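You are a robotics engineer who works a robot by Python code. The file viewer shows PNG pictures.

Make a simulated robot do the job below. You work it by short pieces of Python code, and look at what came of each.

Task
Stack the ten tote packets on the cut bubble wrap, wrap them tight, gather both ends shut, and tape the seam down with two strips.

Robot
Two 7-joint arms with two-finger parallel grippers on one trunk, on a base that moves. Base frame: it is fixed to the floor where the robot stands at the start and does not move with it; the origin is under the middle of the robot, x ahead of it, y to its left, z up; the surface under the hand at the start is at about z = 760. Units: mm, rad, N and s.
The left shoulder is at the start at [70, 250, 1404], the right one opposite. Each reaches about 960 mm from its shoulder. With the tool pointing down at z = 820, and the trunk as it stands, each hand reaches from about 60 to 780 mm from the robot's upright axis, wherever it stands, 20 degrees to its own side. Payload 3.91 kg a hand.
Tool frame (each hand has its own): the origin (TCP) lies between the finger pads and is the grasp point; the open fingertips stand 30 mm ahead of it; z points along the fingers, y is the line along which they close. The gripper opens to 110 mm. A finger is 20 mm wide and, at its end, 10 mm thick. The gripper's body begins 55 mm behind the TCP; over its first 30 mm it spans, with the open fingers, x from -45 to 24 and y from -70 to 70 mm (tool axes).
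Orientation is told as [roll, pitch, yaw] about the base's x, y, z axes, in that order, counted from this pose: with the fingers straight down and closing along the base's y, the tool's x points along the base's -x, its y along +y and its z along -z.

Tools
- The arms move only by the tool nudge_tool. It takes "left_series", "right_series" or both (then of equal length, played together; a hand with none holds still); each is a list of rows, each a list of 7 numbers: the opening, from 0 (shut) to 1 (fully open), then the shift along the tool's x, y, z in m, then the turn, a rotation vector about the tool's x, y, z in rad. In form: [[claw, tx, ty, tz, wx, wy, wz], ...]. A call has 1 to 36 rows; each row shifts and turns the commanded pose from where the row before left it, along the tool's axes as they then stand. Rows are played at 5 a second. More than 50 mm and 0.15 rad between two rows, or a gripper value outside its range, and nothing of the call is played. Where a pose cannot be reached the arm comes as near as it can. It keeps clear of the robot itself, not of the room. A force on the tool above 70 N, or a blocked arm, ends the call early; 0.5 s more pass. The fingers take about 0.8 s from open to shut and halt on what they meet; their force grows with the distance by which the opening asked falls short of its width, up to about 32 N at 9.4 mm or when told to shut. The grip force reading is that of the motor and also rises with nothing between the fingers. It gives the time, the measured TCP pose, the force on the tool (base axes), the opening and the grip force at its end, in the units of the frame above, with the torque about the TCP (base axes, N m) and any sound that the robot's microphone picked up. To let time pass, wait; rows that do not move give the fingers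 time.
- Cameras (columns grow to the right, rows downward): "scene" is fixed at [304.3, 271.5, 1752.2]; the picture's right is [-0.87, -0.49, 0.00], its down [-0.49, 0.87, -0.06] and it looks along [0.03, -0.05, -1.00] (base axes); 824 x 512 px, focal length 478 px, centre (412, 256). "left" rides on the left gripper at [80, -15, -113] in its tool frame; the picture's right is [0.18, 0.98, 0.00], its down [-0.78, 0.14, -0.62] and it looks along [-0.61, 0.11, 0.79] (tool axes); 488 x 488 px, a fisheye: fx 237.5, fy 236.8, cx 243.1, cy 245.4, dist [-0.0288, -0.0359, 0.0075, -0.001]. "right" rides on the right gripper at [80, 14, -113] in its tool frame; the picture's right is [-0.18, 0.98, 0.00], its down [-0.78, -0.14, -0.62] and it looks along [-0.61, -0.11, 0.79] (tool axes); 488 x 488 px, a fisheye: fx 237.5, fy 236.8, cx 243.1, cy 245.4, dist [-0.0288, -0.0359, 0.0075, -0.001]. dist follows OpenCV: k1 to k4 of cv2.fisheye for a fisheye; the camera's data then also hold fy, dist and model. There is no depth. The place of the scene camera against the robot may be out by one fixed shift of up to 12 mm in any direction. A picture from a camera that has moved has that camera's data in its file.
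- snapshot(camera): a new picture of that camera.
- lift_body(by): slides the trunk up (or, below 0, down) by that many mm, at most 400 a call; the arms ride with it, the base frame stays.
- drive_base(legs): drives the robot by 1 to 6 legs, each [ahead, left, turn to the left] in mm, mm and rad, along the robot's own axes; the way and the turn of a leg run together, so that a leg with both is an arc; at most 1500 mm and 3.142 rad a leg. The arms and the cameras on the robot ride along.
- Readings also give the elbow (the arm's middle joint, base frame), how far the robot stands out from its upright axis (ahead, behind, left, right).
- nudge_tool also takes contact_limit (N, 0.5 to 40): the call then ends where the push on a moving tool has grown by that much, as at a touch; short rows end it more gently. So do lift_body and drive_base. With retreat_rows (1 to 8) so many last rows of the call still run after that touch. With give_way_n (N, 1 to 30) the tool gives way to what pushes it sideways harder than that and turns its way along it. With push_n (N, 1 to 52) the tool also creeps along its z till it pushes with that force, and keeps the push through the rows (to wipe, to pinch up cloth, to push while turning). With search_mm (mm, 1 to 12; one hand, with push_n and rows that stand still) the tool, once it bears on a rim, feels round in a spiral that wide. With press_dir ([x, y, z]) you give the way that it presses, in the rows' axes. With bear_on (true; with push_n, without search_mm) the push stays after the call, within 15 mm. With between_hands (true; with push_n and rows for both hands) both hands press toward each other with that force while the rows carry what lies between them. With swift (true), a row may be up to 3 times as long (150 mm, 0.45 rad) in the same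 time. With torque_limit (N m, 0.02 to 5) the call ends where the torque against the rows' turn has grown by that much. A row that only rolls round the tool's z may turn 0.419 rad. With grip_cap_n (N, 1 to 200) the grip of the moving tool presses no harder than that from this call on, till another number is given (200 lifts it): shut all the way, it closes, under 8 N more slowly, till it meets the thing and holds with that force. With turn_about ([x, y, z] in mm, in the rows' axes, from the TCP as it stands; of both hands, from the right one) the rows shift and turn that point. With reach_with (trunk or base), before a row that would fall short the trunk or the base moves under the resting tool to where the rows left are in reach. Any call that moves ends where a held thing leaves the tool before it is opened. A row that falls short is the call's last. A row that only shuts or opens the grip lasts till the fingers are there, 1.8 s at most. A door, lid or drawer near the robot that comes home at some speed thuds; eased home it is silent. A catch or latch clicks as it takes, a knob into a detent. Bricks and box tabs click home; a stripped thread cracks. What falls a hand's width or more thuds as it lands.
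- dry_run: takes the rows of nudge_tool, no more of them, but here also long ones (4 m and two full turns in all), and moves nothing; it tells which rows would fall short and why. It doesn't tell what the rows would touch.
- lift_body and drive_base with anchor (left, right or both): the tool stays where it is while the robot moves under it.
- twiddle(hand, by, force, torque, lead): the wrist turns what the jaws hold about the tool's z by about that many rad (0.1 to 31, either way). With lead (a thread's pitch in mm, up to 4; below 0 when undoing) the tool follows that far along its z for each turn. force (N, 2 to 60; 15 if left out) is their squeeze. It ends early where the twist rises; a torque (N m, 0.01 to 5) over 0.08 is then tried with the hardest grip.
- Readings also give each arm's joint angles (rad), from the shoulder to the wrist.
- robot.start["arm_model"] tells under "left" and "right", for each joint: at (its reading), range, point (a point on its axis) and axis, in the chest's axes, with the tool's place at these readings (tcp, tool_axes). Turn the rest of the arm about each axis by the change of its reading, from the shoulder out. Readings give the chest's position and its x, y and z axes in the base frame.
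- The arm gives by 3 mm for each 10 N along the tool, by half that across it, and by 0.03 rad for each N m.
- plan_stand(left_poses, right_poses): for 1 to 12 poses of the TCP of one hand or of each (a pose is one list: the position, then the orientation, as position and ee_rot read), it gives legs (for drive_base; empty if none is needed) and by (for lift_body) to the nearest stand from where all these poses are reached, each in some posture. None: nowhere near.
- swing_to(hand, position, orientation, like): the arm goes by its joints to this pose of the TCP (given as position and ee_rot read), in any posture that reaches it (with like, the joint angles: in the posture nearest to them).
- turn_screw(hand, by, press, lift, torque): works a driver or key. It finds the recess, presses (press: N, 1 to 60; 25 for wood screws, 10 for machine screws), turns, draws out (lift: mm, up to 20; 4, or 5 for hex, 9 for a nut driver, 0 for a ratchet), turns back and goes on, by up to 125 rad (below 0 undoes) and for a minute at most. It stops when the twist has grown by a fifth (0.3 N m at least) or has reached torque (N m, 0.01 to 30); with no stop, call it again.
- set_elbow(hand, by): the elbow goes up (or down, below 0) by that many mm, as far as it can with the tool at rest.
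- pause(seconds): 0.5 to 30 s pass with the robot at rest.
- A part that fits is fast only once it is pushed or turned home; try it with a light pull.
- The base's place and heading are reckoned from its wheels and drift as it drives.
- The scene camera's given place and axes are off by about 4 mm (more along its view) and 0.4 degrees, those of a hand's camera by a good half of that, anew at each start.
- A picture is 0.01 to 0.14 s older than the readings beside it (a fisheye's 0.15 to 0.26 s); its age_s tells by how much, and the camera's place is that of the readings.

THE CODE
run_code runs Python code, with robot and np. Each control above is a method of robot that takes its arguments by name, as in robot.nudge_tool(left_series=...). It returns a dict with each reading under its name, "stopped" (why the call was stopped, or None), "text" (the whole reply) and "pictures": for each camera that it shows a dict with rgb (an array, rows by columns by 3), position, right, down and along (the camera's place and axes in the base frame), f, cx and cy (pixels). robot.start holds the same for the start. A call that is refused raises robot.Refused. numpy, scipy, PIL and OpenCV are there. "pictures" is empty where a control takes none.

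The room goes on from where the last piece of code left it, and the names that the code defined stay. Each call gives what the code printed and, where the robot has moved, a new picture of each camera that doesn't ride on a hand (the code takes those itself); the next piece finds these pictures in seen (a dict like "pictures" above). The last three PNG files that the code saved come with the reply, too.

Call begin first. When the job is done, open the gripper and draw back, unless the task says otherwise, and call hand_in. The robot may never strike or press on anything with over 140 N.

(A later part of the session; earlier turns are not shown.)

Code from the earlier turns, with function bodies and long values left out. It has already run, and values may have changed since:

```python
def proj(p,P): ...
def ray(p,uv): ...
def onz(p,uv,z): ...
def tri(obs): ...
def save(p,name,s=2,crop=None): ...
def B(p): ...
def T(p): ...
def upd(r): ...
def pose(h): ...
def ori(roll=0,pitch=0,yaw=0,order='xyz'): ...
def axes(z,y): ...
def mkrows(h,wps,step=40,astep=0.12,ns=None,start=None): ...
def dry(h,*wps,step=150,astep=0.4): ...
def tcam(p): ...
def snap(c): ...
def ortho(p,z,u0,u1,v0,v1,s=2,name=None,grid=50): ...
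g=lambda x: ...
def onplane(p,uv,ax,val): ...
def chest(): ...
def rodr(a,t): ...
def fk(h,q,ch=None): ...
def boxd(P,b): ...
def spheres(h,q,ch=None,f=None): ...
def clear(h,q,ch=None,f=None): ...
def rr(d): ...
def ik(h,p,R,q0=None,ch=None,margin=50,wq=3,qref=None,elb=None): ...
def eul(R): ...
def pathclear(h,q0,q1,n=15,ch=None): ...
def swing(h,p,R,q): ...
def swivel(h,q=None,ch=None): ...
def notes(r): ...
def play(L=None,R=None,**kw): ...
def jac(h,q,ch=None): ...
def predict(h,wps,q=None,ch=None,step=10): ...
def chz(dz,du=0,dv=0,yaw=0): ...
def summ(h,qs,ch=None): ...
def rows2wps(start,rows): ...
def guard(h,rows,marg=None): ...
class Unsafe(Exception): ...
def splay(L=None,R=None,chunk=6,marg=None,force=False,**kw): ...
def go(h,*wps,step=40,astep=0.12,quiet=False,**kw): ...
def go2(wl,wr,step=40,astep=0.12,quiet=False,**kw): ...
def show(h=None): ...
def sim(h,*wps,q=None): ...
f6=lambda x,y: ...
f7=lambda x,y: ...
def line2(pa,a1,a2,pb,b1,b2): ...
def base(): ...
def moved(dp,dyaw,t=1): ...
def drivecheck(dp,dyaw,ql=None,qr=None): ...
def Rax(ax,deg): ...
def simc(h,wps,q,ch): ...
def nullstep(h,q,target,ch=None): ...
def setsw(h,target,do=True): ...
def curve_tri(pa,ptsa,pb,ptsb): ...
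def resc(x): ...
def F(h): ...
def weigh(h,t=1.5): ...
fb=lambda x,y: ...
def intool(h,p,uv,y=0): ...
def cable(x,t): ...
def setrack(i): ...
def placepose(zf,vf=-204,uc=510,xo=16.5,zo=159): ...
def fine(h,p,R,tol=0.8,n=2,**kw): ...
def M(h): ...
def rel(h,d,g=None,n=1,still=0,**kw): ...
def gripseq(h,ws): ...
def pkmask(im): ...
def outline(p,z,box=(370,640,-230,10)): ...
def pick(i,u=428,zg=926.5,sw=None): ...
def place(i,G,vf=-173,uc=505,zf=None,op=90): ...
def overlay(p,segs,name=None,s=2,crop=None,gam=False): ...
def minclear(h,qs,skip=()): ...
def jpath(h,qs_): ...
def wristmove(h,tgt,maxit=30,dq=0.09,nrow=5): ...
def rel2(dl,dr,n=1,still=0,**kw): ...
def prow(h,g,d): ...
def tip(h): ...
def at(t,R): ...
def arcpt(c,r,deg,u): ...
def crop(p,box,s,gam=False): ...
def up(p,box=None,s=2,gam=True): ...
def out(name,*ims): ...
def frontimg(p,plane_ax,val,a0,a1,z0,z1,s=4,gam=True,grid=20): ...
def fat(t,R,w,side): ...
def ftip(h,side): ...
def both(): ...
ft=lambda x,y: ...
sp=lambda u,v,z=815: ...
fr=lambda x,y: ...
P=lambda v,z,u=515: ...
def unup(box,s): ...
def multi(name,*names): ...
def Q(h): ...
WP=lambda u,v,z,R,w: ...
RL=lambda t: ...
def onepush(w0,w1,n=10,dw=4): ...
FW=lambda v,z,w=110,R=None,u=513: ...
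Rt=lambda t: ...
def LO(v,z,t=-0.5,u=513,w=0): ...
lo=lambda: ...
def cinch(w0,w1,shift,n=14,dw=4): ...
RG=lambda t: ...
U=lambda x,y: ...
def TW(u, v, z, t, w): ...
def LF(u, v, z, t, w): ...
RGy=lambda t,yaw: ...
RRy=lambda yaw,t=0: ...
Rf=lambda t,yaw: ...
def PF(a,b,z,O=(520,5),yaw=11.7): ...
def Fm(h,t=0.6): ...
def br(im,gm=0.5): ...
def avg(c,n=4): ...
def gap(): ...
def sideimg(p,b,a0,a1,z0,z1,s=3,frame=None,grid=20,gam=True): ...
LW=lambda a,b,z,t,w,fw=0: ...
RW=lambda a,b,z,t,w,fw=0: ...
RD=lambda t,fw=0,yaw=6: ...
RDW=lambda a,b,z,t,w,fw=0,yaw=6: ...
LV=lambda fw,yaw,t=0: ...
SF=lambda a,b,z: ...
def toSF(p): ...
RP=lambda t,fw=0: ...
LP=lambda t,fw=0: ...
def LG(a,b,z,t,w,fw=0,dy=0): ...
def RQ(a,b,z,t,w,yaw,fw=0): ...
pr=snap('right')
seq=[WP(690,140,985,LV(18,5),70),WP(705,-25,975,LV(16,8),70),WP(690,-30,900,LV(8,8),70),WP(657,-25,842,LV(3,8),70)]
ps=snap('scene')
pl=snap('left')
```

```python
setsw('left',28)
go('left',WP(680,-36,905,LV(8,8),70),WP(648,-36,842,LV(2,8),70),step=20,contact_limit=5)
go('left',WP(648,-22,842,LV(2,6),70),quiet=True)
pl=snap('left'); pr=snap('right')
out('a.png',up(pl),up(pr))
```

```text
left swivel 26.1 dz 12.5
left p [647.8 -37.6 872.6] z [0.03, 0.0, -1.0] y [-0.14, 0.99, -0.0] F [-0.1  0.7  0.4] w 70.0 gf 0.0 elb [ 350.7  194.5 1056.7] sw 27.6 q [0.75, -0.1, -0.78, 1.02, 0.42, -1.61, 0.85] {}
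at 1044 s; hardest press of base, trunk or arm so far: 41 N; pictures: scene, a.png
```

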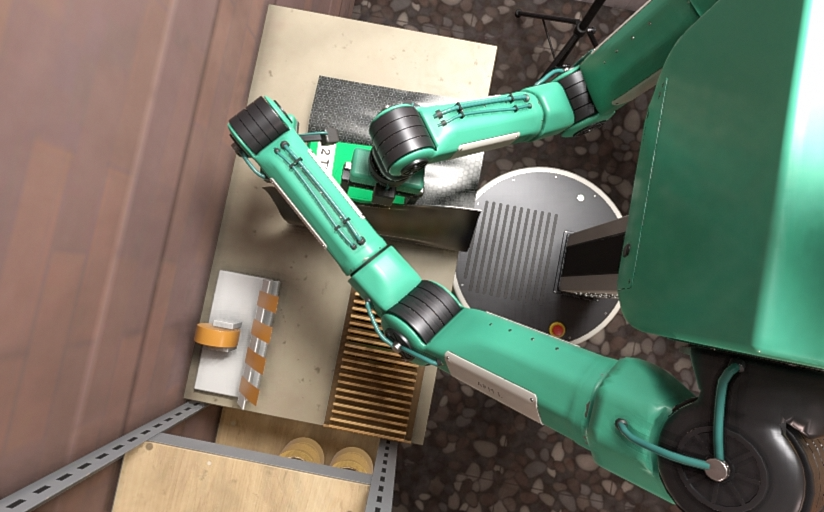

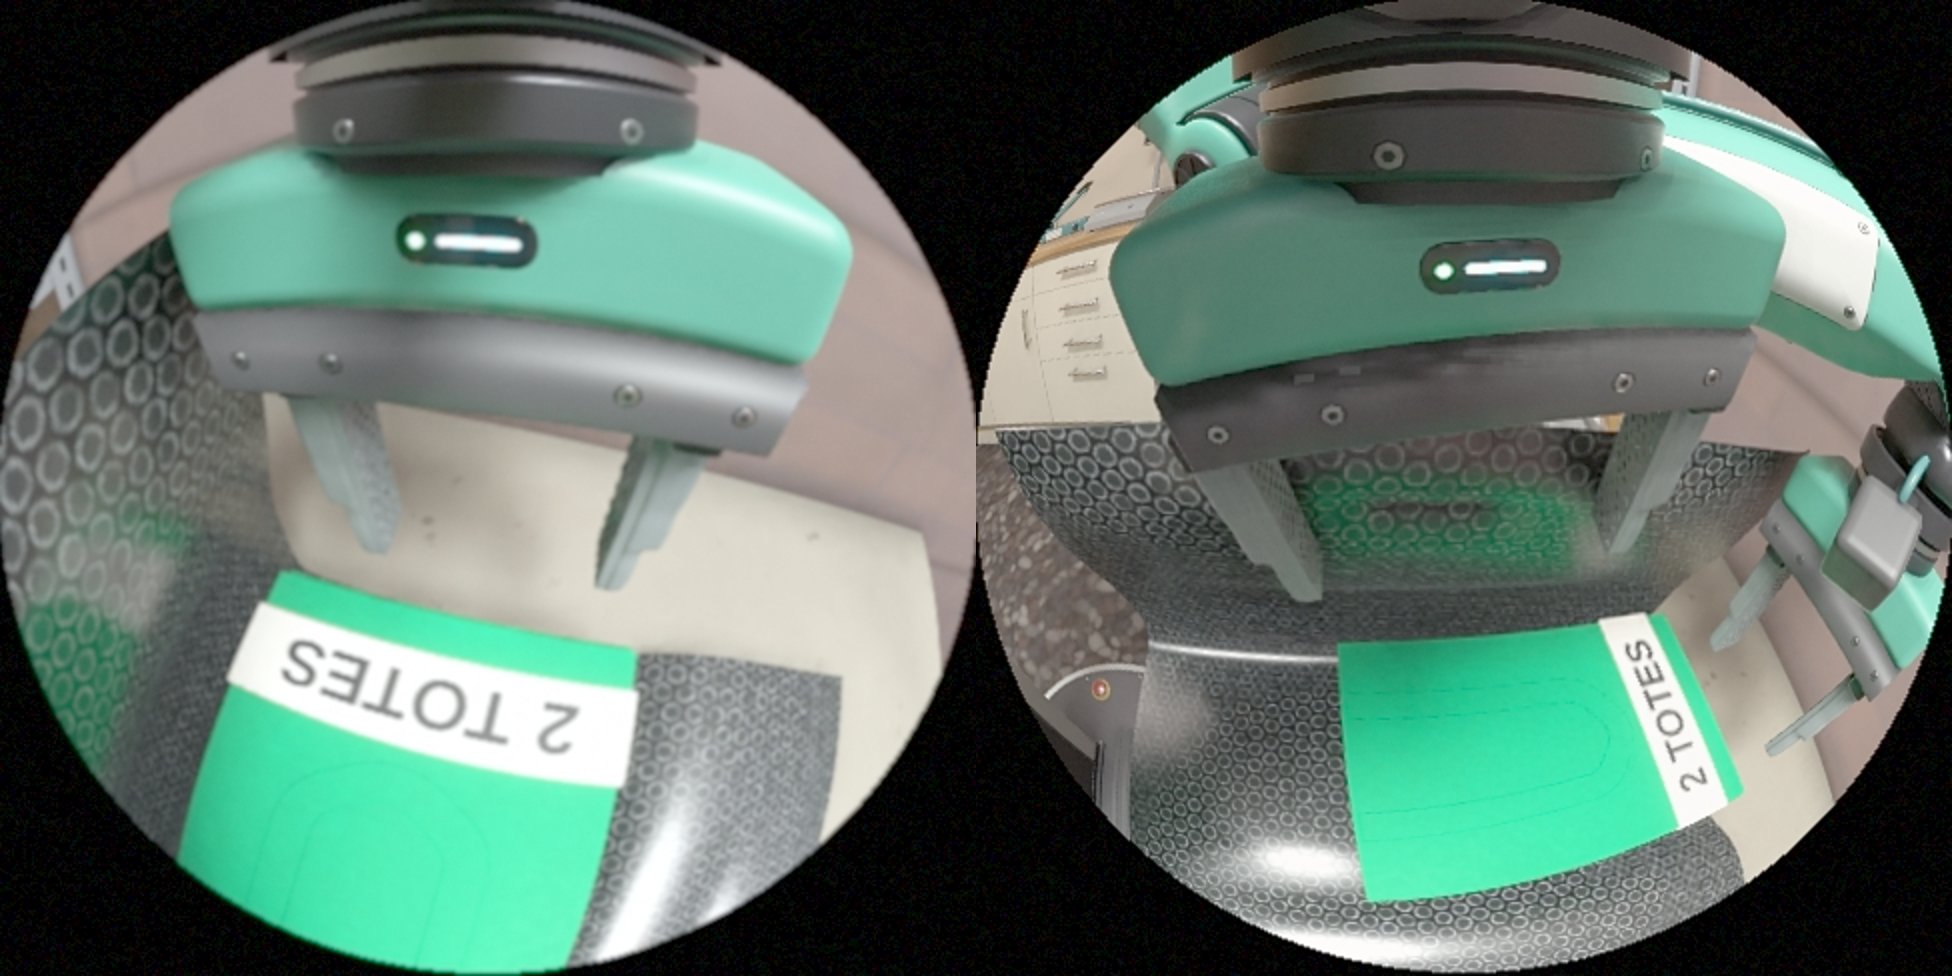

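```python
seq=[RQ(-5,105,915,14,70,90,12),RQ(-15,60,895,20,70,88,10),RQ(-15,0,880,24,70,85,8),RQ(0,-55,865,24,70,85,5)]
sim('right',*seq)
for s_ in seq: go('right',s_,step=15,quiet=True)
show('right')
pl=snap('left'); pr=snap('right')
out('a.png',up(pl),up(pr))
```

```text
right {'soft': 48, 'soft2': 90, 'cable': 106} lim [1.18, 0.31, 2.0, 0.5, 2.3, 0.16, 1.78] q [0.06, 0.13, -0.14, 1.92, 0.56, -1.79, -1.22] elb [ 113.4 -300.5  943.3] 9.6
right p [ 468.2 -159.5  893. ] z [0.07, 0.41, -0.91] y [-1.0, 0.04, -0.05] F [-0.3  0.5  0.1] w 70.5 gf 0.1 elb [ 110.5 -301.5  940.9] sw 9.7 q [0.05, 0.13, -0.14, 1.94, 0.56, -1.79, -1.22] {'soft': 44}
at 1049 s; hardest press of base, trunk or arm so far: 41 N; pictures: scene, a.png
```

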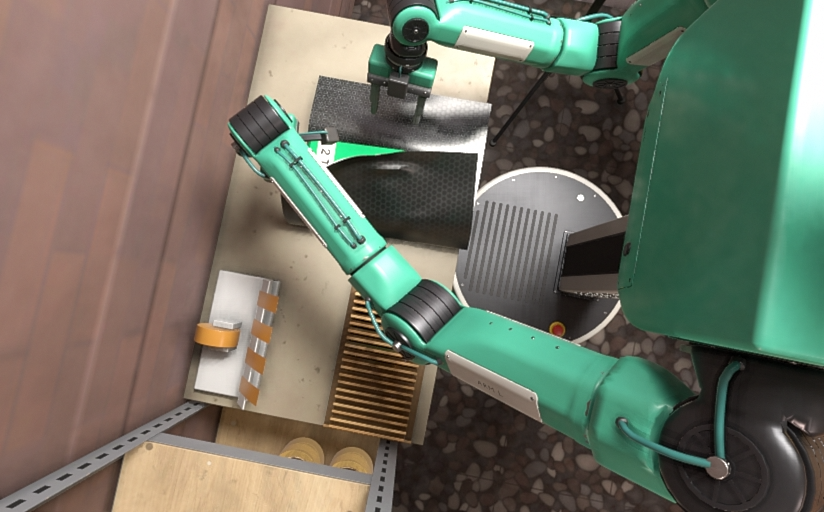

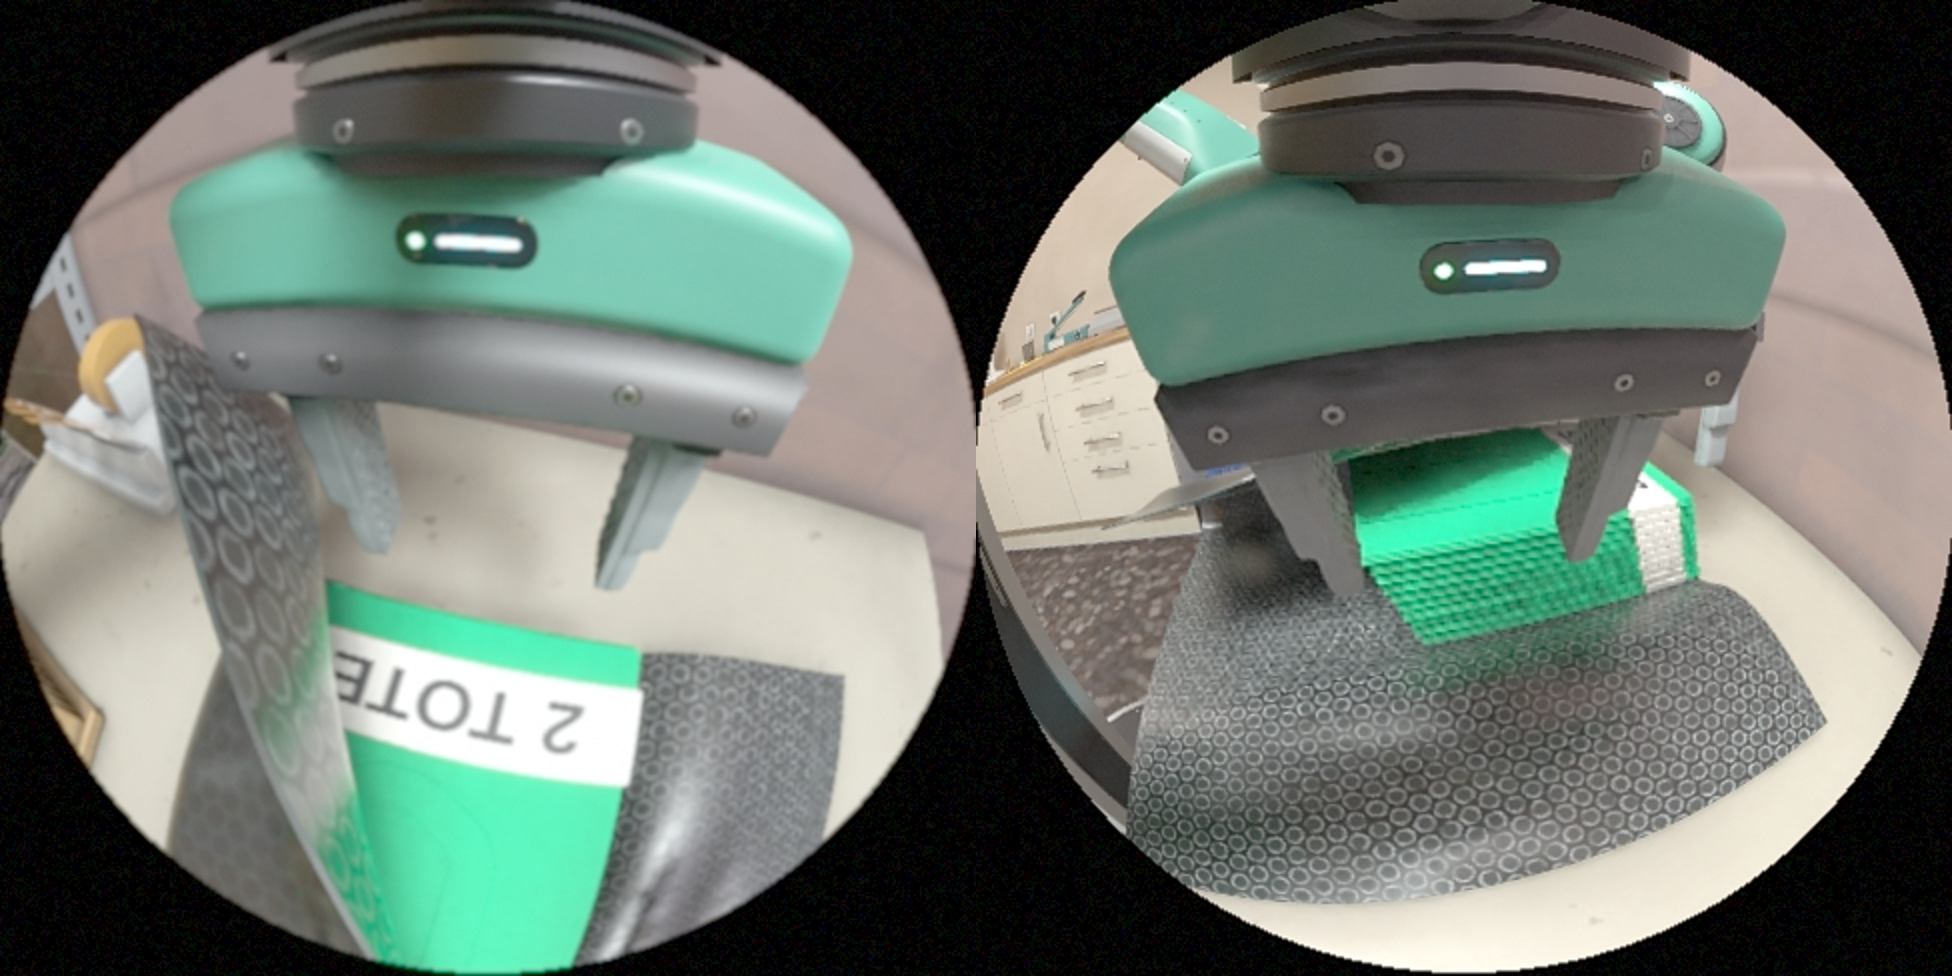

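```python
R3=LV(0,2.5)
go('left',WP(656,-16,815,R3,70),WP(663,-16,790,R3,70),WP(663,-16,768,R3,70),step=12,contact_limit=5)
print(tip('left'))
seq=[RQ(70,-45,830,22,110,90,0),RQ(75,-20,785,22,110,90,0)]
sim('right',*seq)
go('right',*seq,step=20)
pl=snap('left'); pr=snap('right')
out('a.png',up(pl),up(pr))
```

```text
left p [663.1 -17.2 796.7] z [0.0, -0.0, -1.0] y [-0.04, 1.0, -0.0] F [-0.8  0.5 -0.1] w 70.0 gf 0.1 elb [ 357.5  180.9 1065. ] sw 28.8 q [0.77, -0.13, -0.78, 0.72, 0.44, -1.41, 0.65] {}
[663.2 -17.2 766.7]
right {'soft': 44, 'soft2': 91, 'cable': 91} lim [1.2, 0.47, 2.32, 0.58, 2.3, 0.22, 1.67] q [0.25, 0.07, -0.24, 1.49, 0.5, -1.63, -1.33] elb [ 189.4 -276.8  955.1] 9.0
right p [ 547.2 -120.1  811.5] z [-0.01, 0.37, -0.93] y [-1.0, -0.04, -0.0] F [-0.1 -0.5 -0.8] w 110.3 gf 0.0 elb [ 185.8 -271.   956.4] sw 8.7 q [0.25, 0.07, -0.24, 1.5, 0.5, -1.63, -1.34] {'soft': 70}
at 1056 s; hardest press of base, trunk or arm so far: 41 N; pictures: scene, a.png
```

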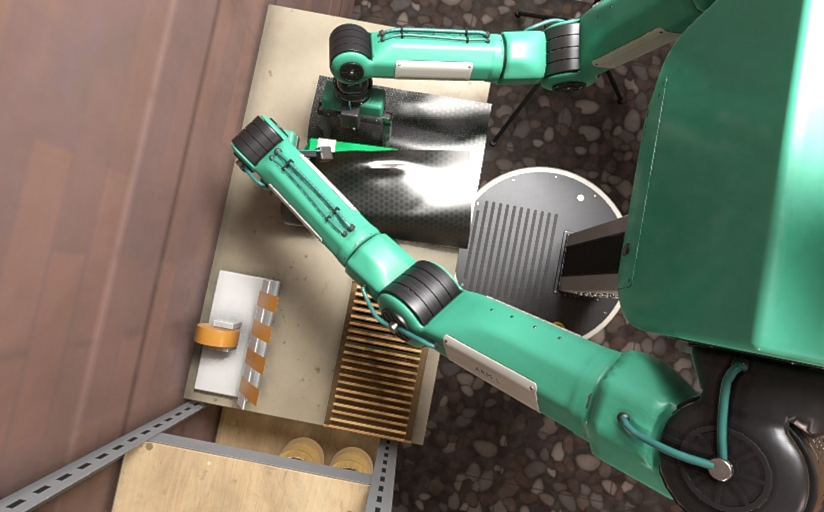

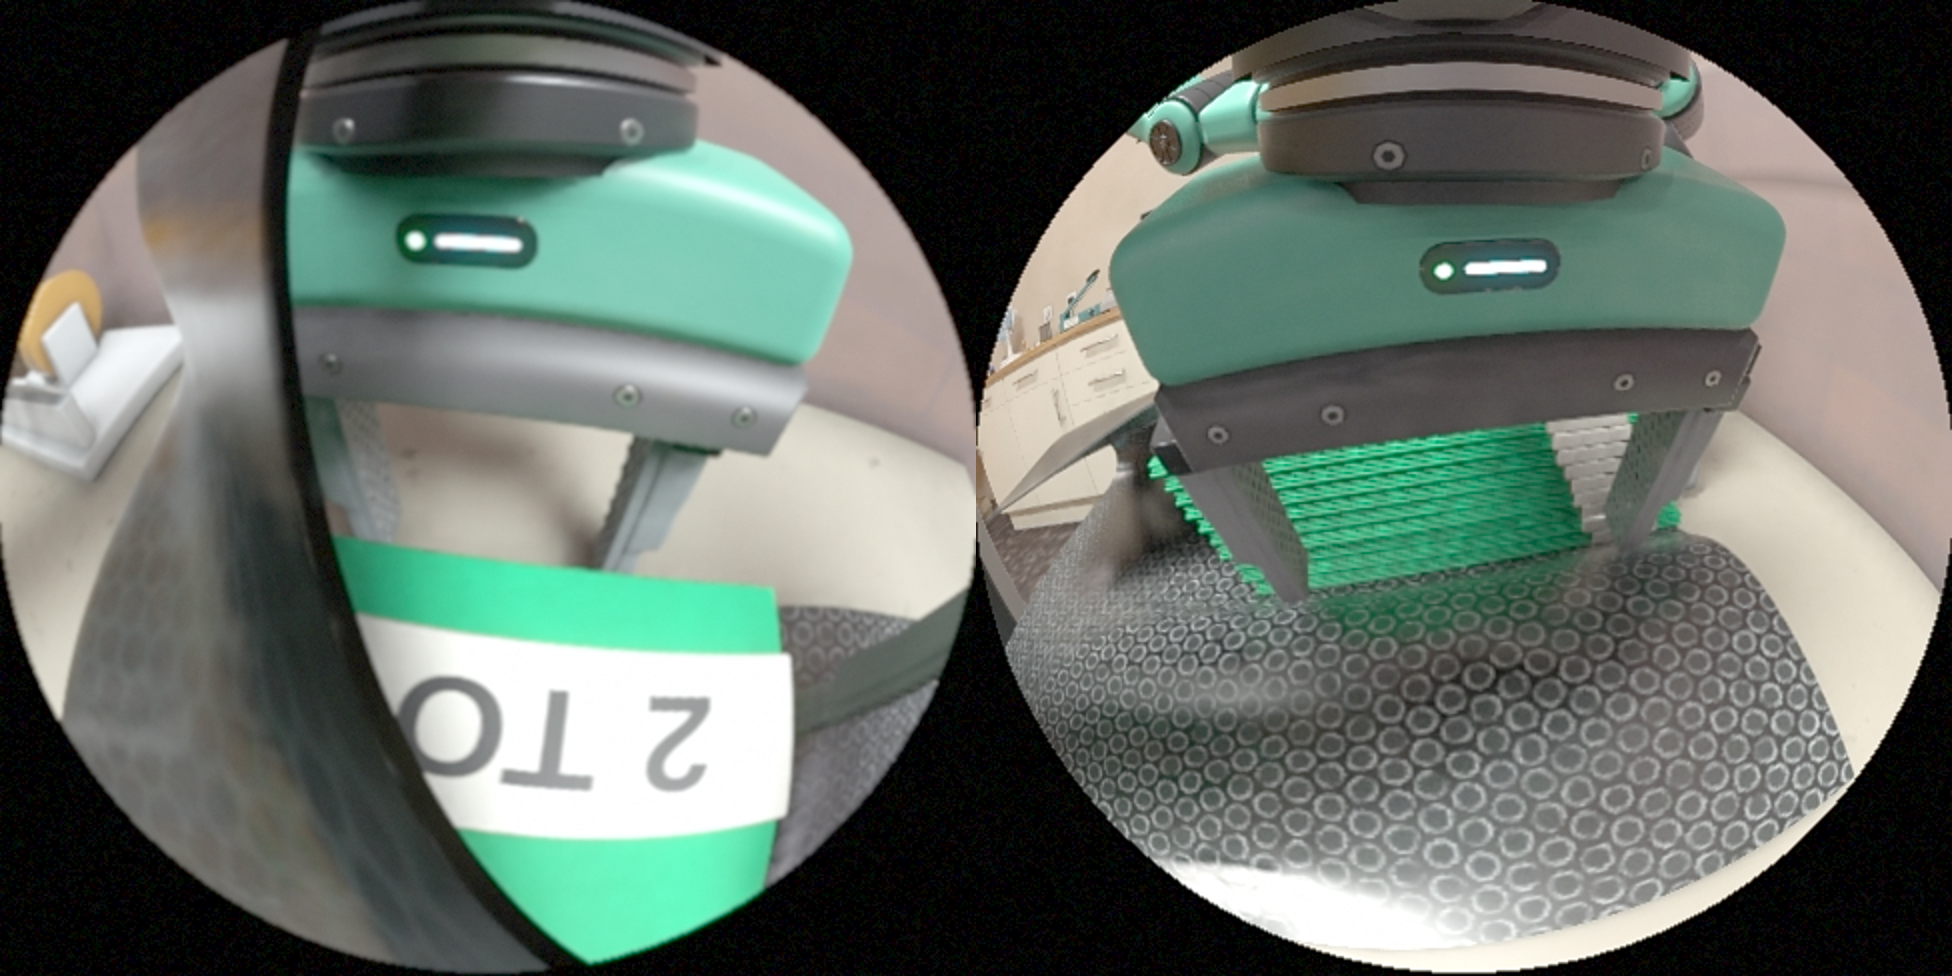

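```python
w=RQ(88,-19,775,22,110,90,0); go('right',w,quiet=True); fine('right',w[0],w[1])
r=rel('right',(0,0,-12),n=6,contact_limit=5); print(tip('right'),np.round(F('right'),1))
for i in range(4):
    rel('right',(0,0,-1.5),n=1,still=2); print(tip('right'),np.round(F('right'),1),np.round(M('right')))
    if F('right')[2]>13: break
fine('left',WP(661,-17,767,R3,70)[0],R3); print(tip('left'))
for u in (650,640):
    go('left',WP(u,-17.5,767,R3,70),step=4,quiet=True); print(tip('left'),np.round(F('left'),1),np.round(F('right'),1))
pl=snap('left'); pr=snap('right')
out('a.png',up(pl),up(pr))
```

```text
NOTE: ["stopped in row 6 (right hand): the force on the tool changed by as much as was asked; the commanded pose now lies on the row's line, as far along as the tool got"]
[ 557.5 -109.9  767.6] [0.5 0.2 1.4]
[ 557.5 -109.8  767.3] [-0.3  0.3  4.4] [-19.  38. -20.]
[ 557.7 -109.8  767.1] [-0.5 -1.1  7.4] [35. 41.  0.]
[ 556.7 -109.6  767.2] [-1.9 -0.4  9.3] [ 0. 95. 10.]
[ 556.8 -109.6  767. ] [-2.8 -1.6 12.9] [ -9. 130.  10.]
[660.8 -17.3 766.9]
[649.5 -16.8 766.8] [ 1.7 -0.2  2.2] [-1.3 -1.1 13. ]
[641.5 -17.3 768.9] [2.  0.3 1.2] [-1.2 -1.6 13.4]
at 1065 s; hardest press of base, trunk or arm so far: 41 N; pictures: scene, a.png
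```

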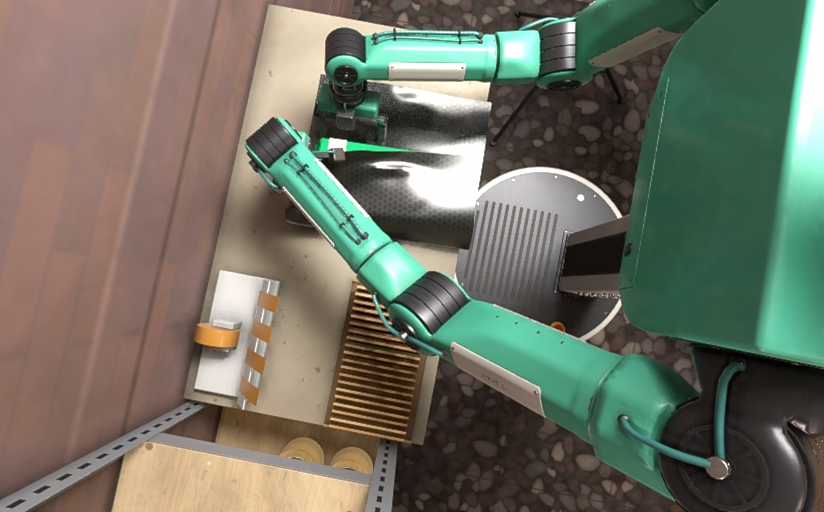

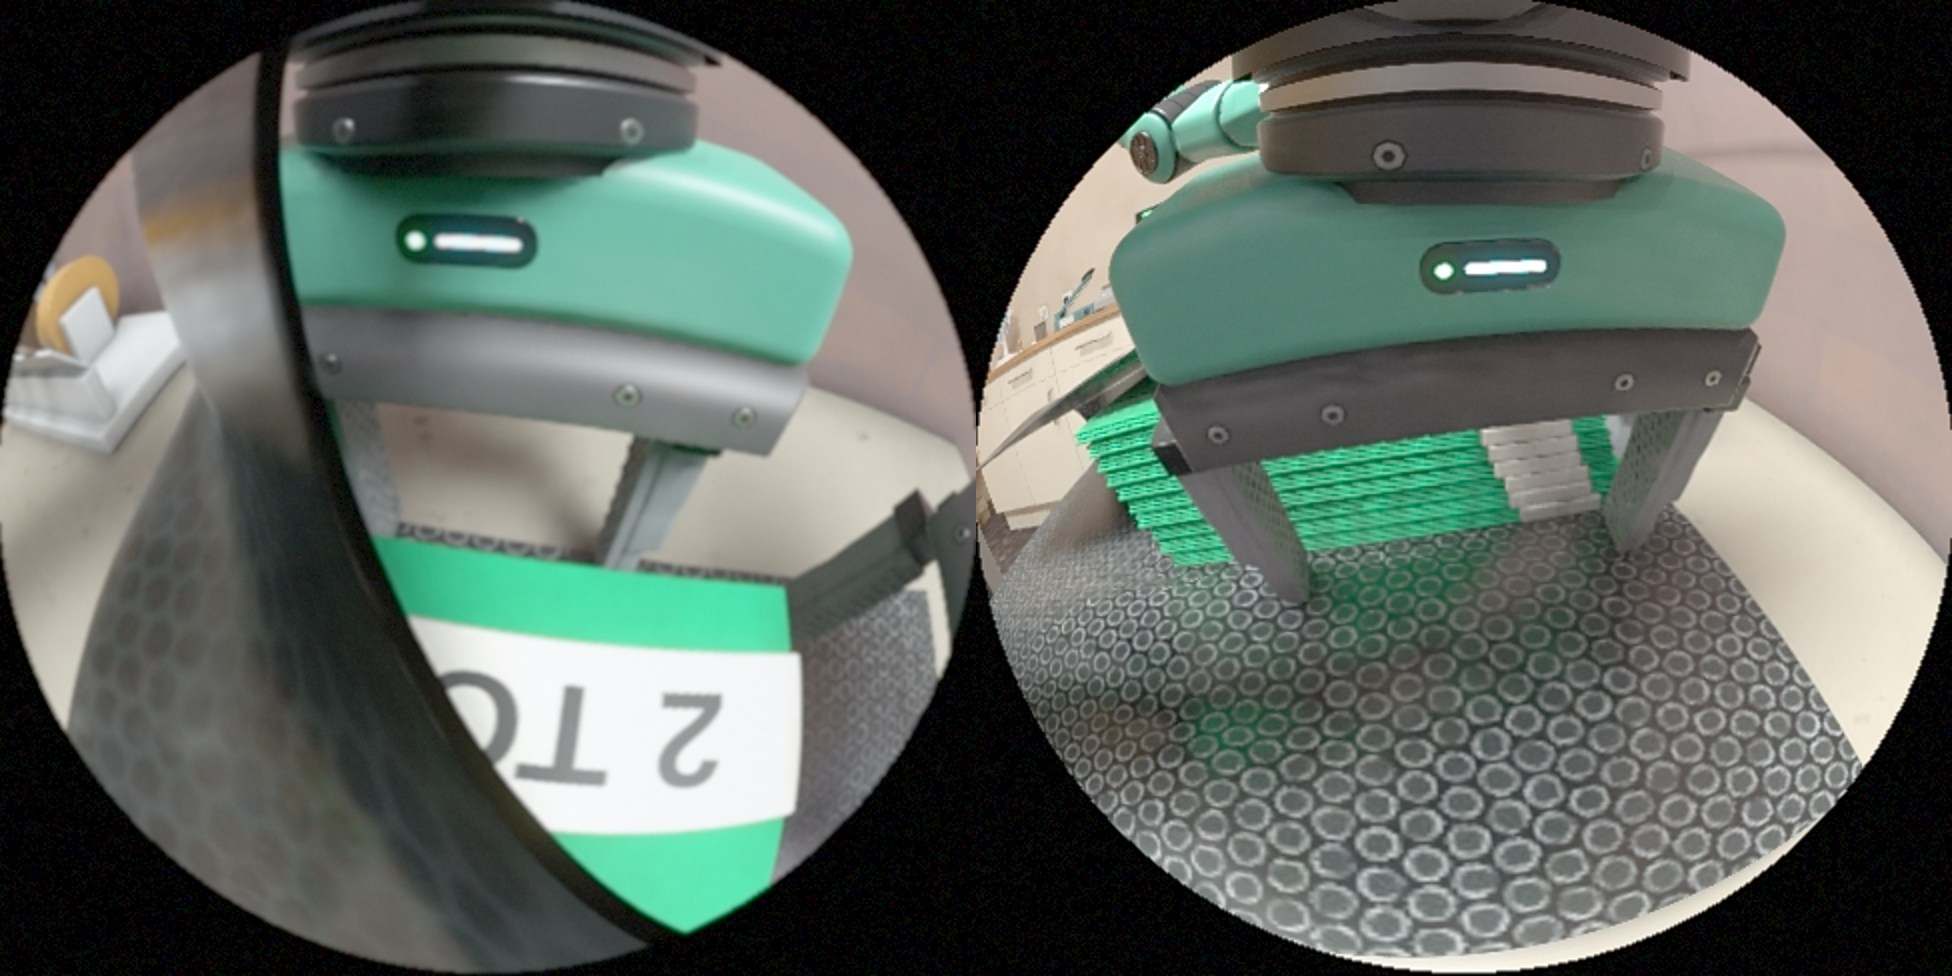

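```python
R1=LV(0,1.0)
for u,v in ((625,-13),(608,-8)):
    go('left',WP(u,v,766.5,R1,70),step=5,quiet=True); print(tip('left'),np.round(F('left'),1),np.round(F('right'),1))
pl=snap('left'); pr=snap('right'); ps=snap('scene')
out('a.png',up(pl),up(pr)); out('b.png',ortho(ps,763,250,800,-330,170,1.7))
```

```text
[624.8 -14.3 767.1] [ 1.9 -0.5  4.3] [-2.  -0.5 13. ]
[608.3  -7.3 767.5] [ 3.1 -0.3  7.4] [-2.3 -0.8 13.1]
at 1068 s; hardest press of base, trunk or arm so far: 41 N; pictures: scene, a.png, b.png
```

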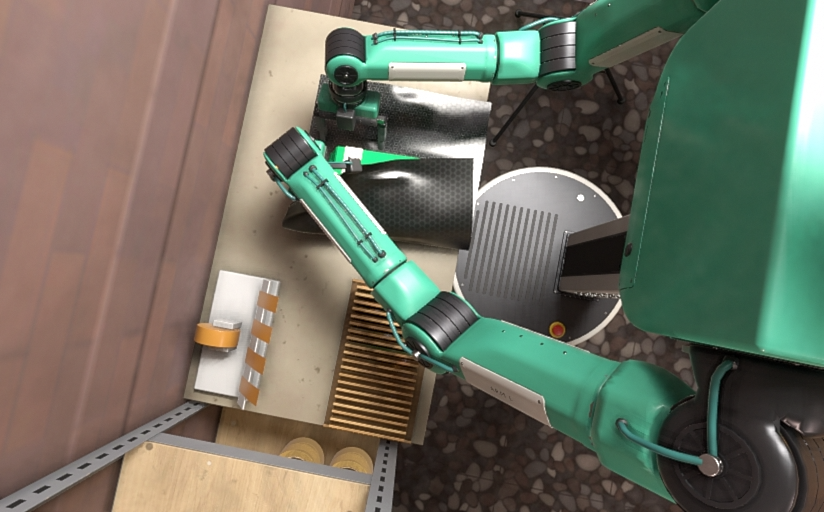

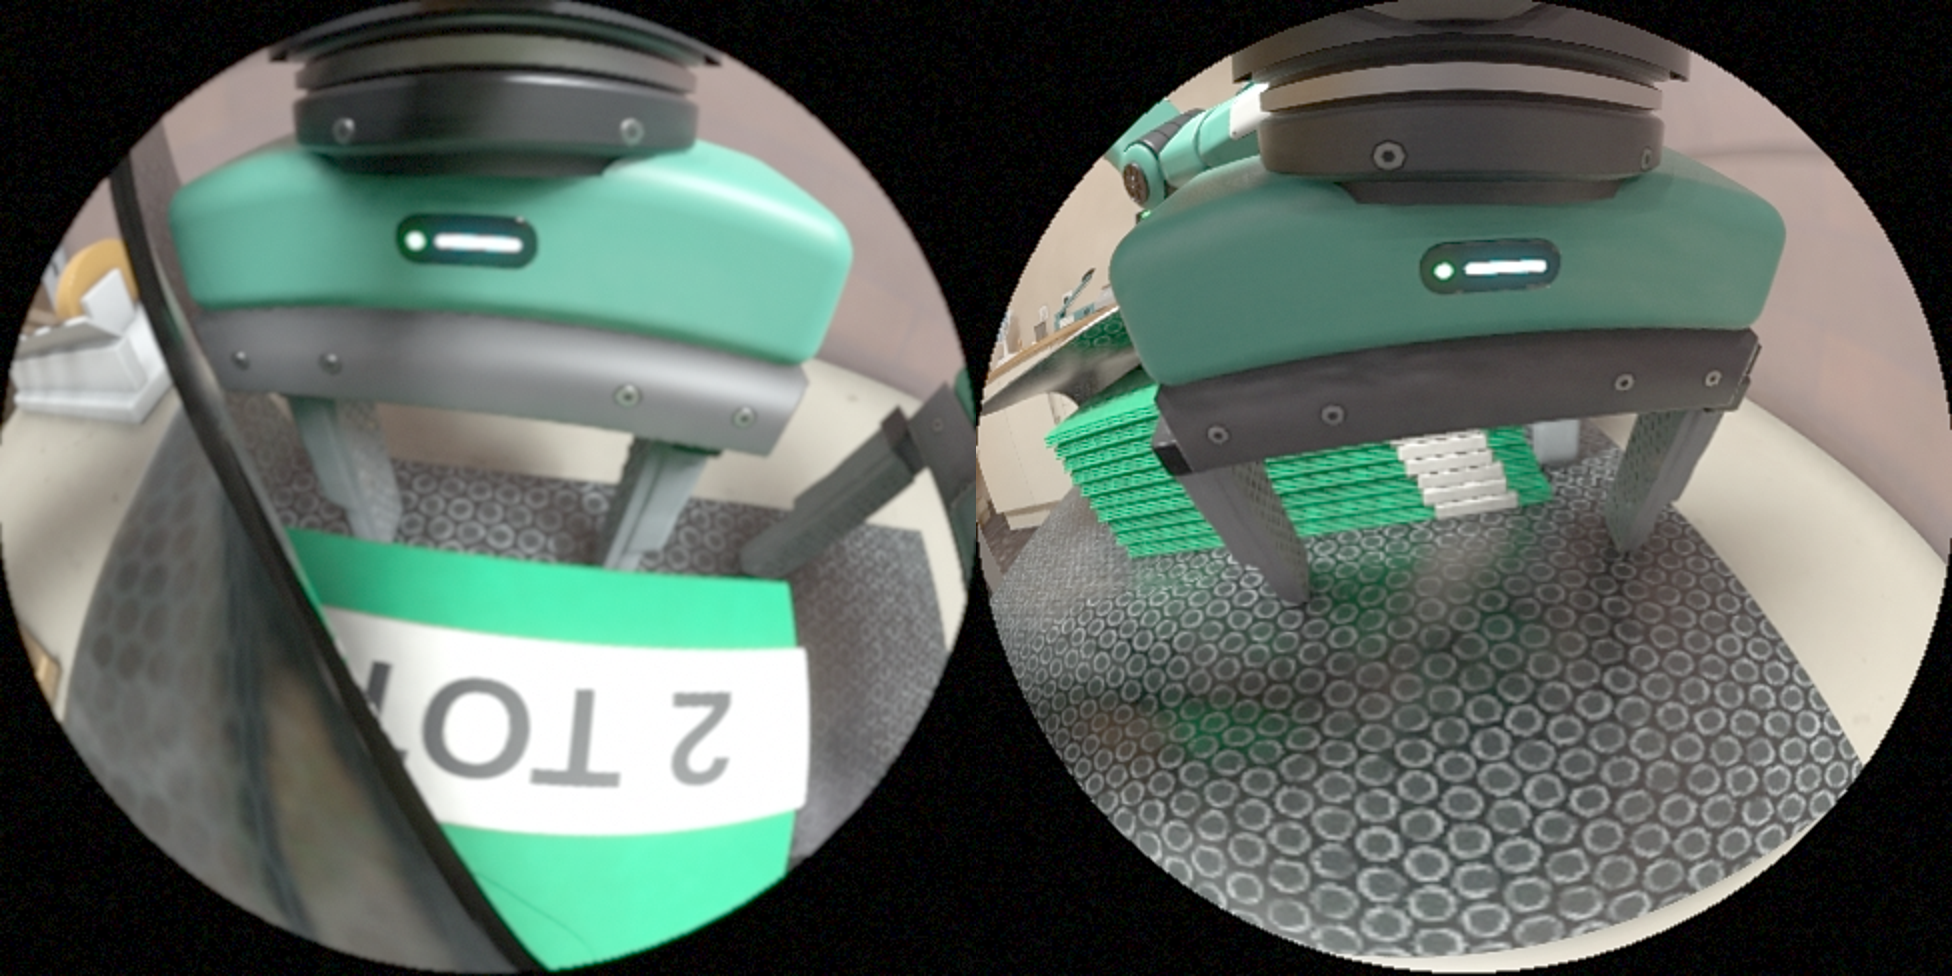

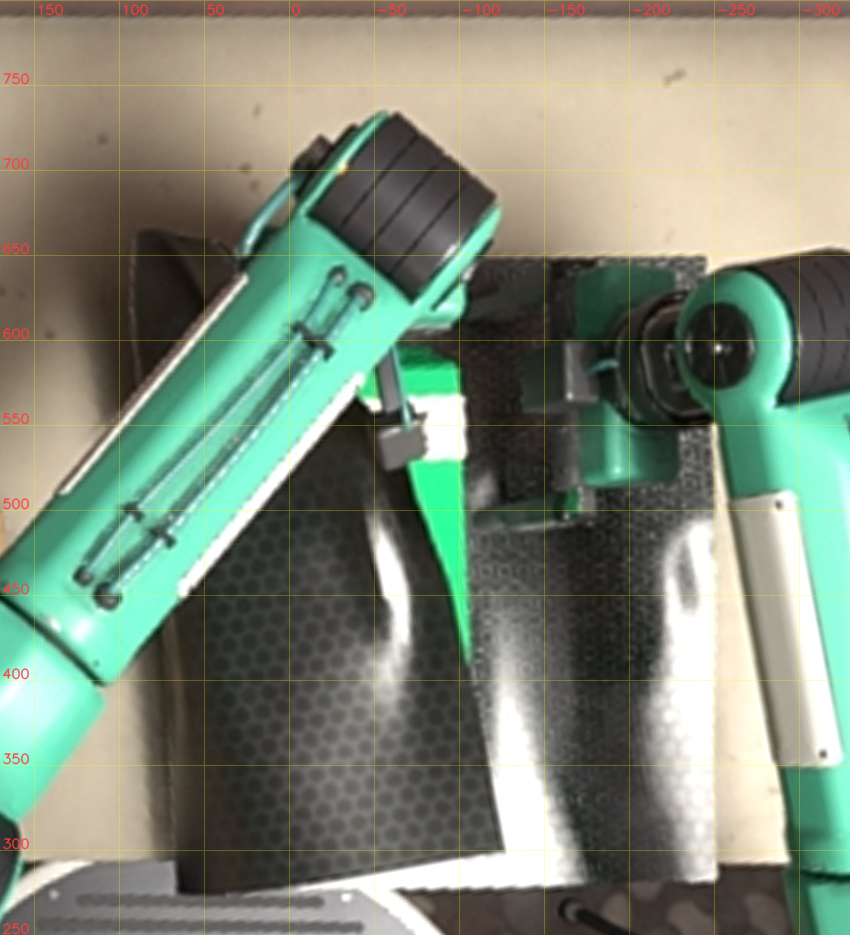

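```python
print(np.round(M('left')))
go('left',WP(612,-7,768.5,R1,70),quiet=True); print(tip('left'),np.round(F('left'),1))
for u,v in ((596,-3),(582,1)):
    go('left',WP(u,v,768.5,R1,70),step=5,quiet=True); print(tip('left'),np.round(F('left'),1),np.round(M('left')),np.round(F('right'),1))
pl=snap('left'); pr=snap('right'); ps=snap('scene')
out('a.png',up(pl),up(pr)); out('b.png',ortho(ps,763,250,800,-330,170,1.7),br(ortho(pr,765,330,680,-150,20,2.6),0.8))
```

```text
[-275.   -2.  110.]
[610.9  -6.3 765.3] [-0.   0.2  0.1]
[597.9  -3.  769.4] [ 2.  -0.3  0.6] [ 0.  0. 10.] [-1.8 -1.3 13.3]
[581.6   1.8 769.2] [ 1.2 -1.6  0.9] [-76.  -6.  50.] [-1.8 -1.8 12.7]
at 1071 s; hardest press of base, trunk or arm so far: 41 N; pictures: scene, a.png, b.png
```

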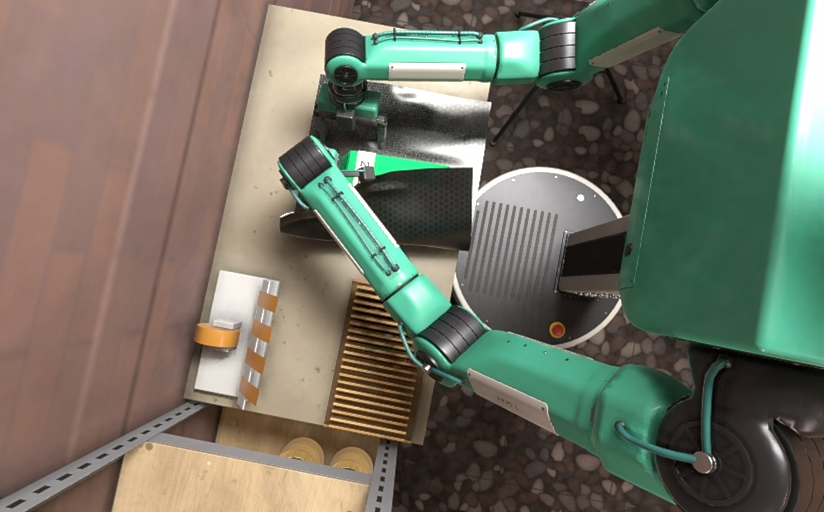

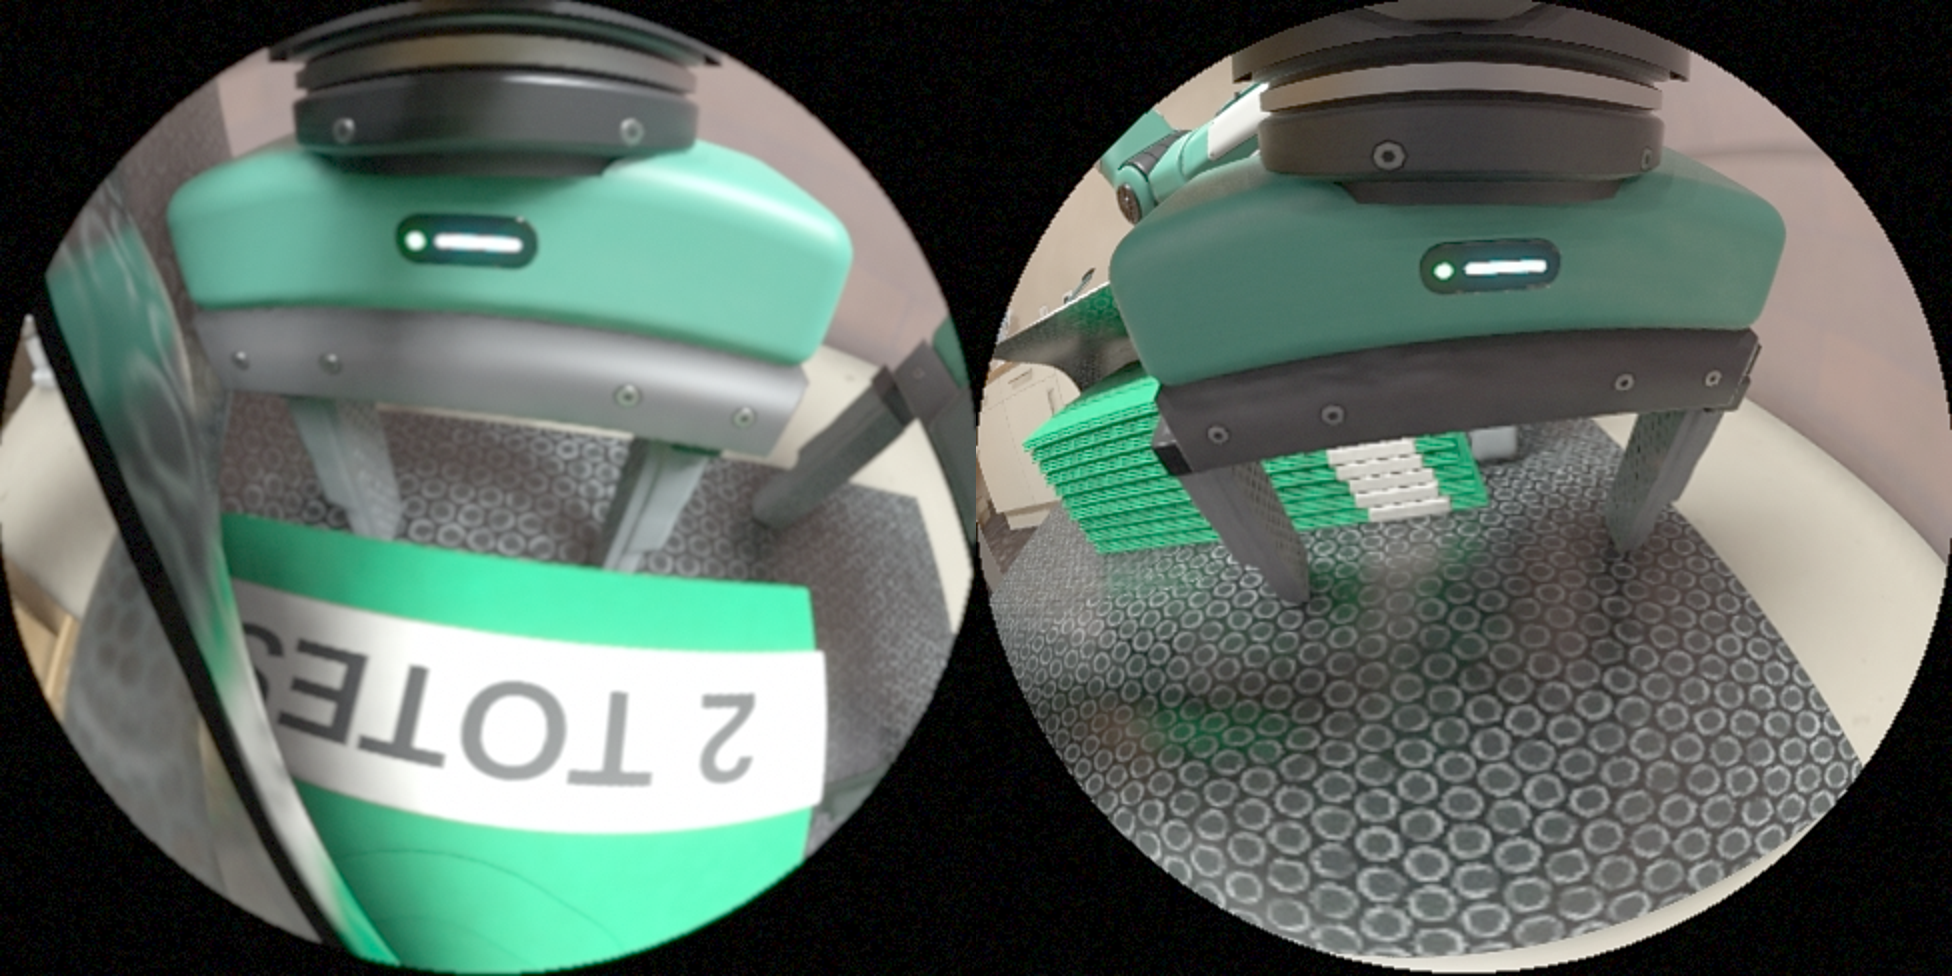

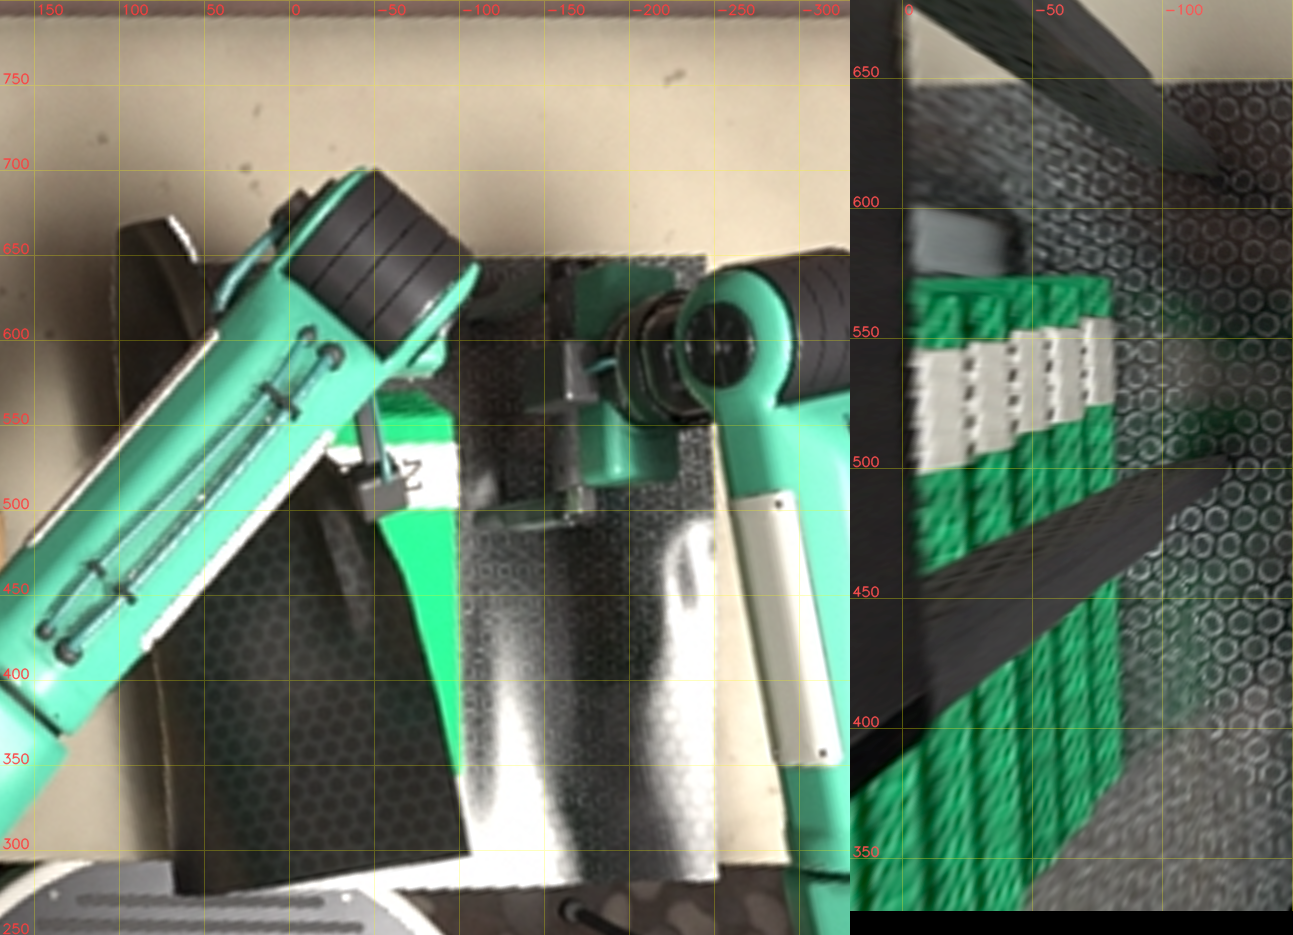

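```python
go('left',WP(570,-2,768.5,R1,70),step=4,quiet=True); print(tip('left'),np.round(F('left'),1))
pr=snap('right'); im0=br(ortho(pr,764,330,680,-150,20,2.6),0.8)
go('left',WP(608,2,770,R1,70),step=12,quiet=True)
r=rel('left',(0,0,-9),n=6,contact_limit=5); print(tip('left'),np.round(F('left'),1))
for i in range(4):
    rel('left',(0,0,-1.5),n=1,still=2); print(tip('left'),np.round(F('left'),1),np.round(M('left')))
    if F('left')[2]>12: break
seq=[RQ(88,-19,776,22,110,90,0),RQ(0,-18,775,10,110,89,0)]
sim('right',*seq); go('right',*seq,step=20)
w=RQ(-3,-12,767,10,110,89,0); go('right',w,quiet=True); fine('right',w[0],w[1]); print(tip('right'),np.round(F('right'),1))
pr=snap('right'); pl=snap('left')
out('a.png',up(pl),up(pr)); out('b.png',im0,br(ortho(pr,764,330,680,-150,20,2.6),0.8))
```

```text
[572.6  -1.6 768.6] [2.4 0.2 2.7]
NOTE: ["stopped in row 6 (left hand): the force on the tool changed by as much as was asked; the commanded pose now lies on the row's line, as far along as the tool got"]
[605.3   2.1 763.5] [-1.3 -0.4  2.4]
[605.3   2.  763.3] [ 0.7 -0.7  3.2] [-38.  13. -10.]
[605.4   1.8 763.1] [-0.4  0.7  6.9] [-79.  16. -30.]
[605.4   1.9 763. ] [-1.8  1.6 11.5] [-41.   3.  20.]
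[605.7   0.4 763.1] [-2.7  0.9 13.4] [-57.  51. -30.]
right {'table': 114, 'soft': 67, 'soft2': 90, 'cable': 114} lim [1.26, 0.47, 2.2, 0.83, 2.36, 0.32, 1.64] q [0.11, 0.09, -0.37, 1.69, 0.29, -1.69, -1.18] elb [ 129.8 -282.5  944.2] 9.3
right p [ 469.2 -114.3  804.2] z [-0.01, 0.18, -0.98] y [-1.0, -0.02, 0.0] F [ 0.3  0.1 -0.6] w 110.3 gf 0.0 elb [ 126.5 -282.4  942.2] sw 9.3 q [0.09, 0.1, -0.36, 1.7, 0.3, -1.69, -1.18] {'soft': 66}
[ 467.5 -105.8  768.2] [ 0.4  0.1 -0.3]
at 1083 s; hardest press of base, trunk or arm so far: 41 N; pictures: scene, a.png, b.png
```

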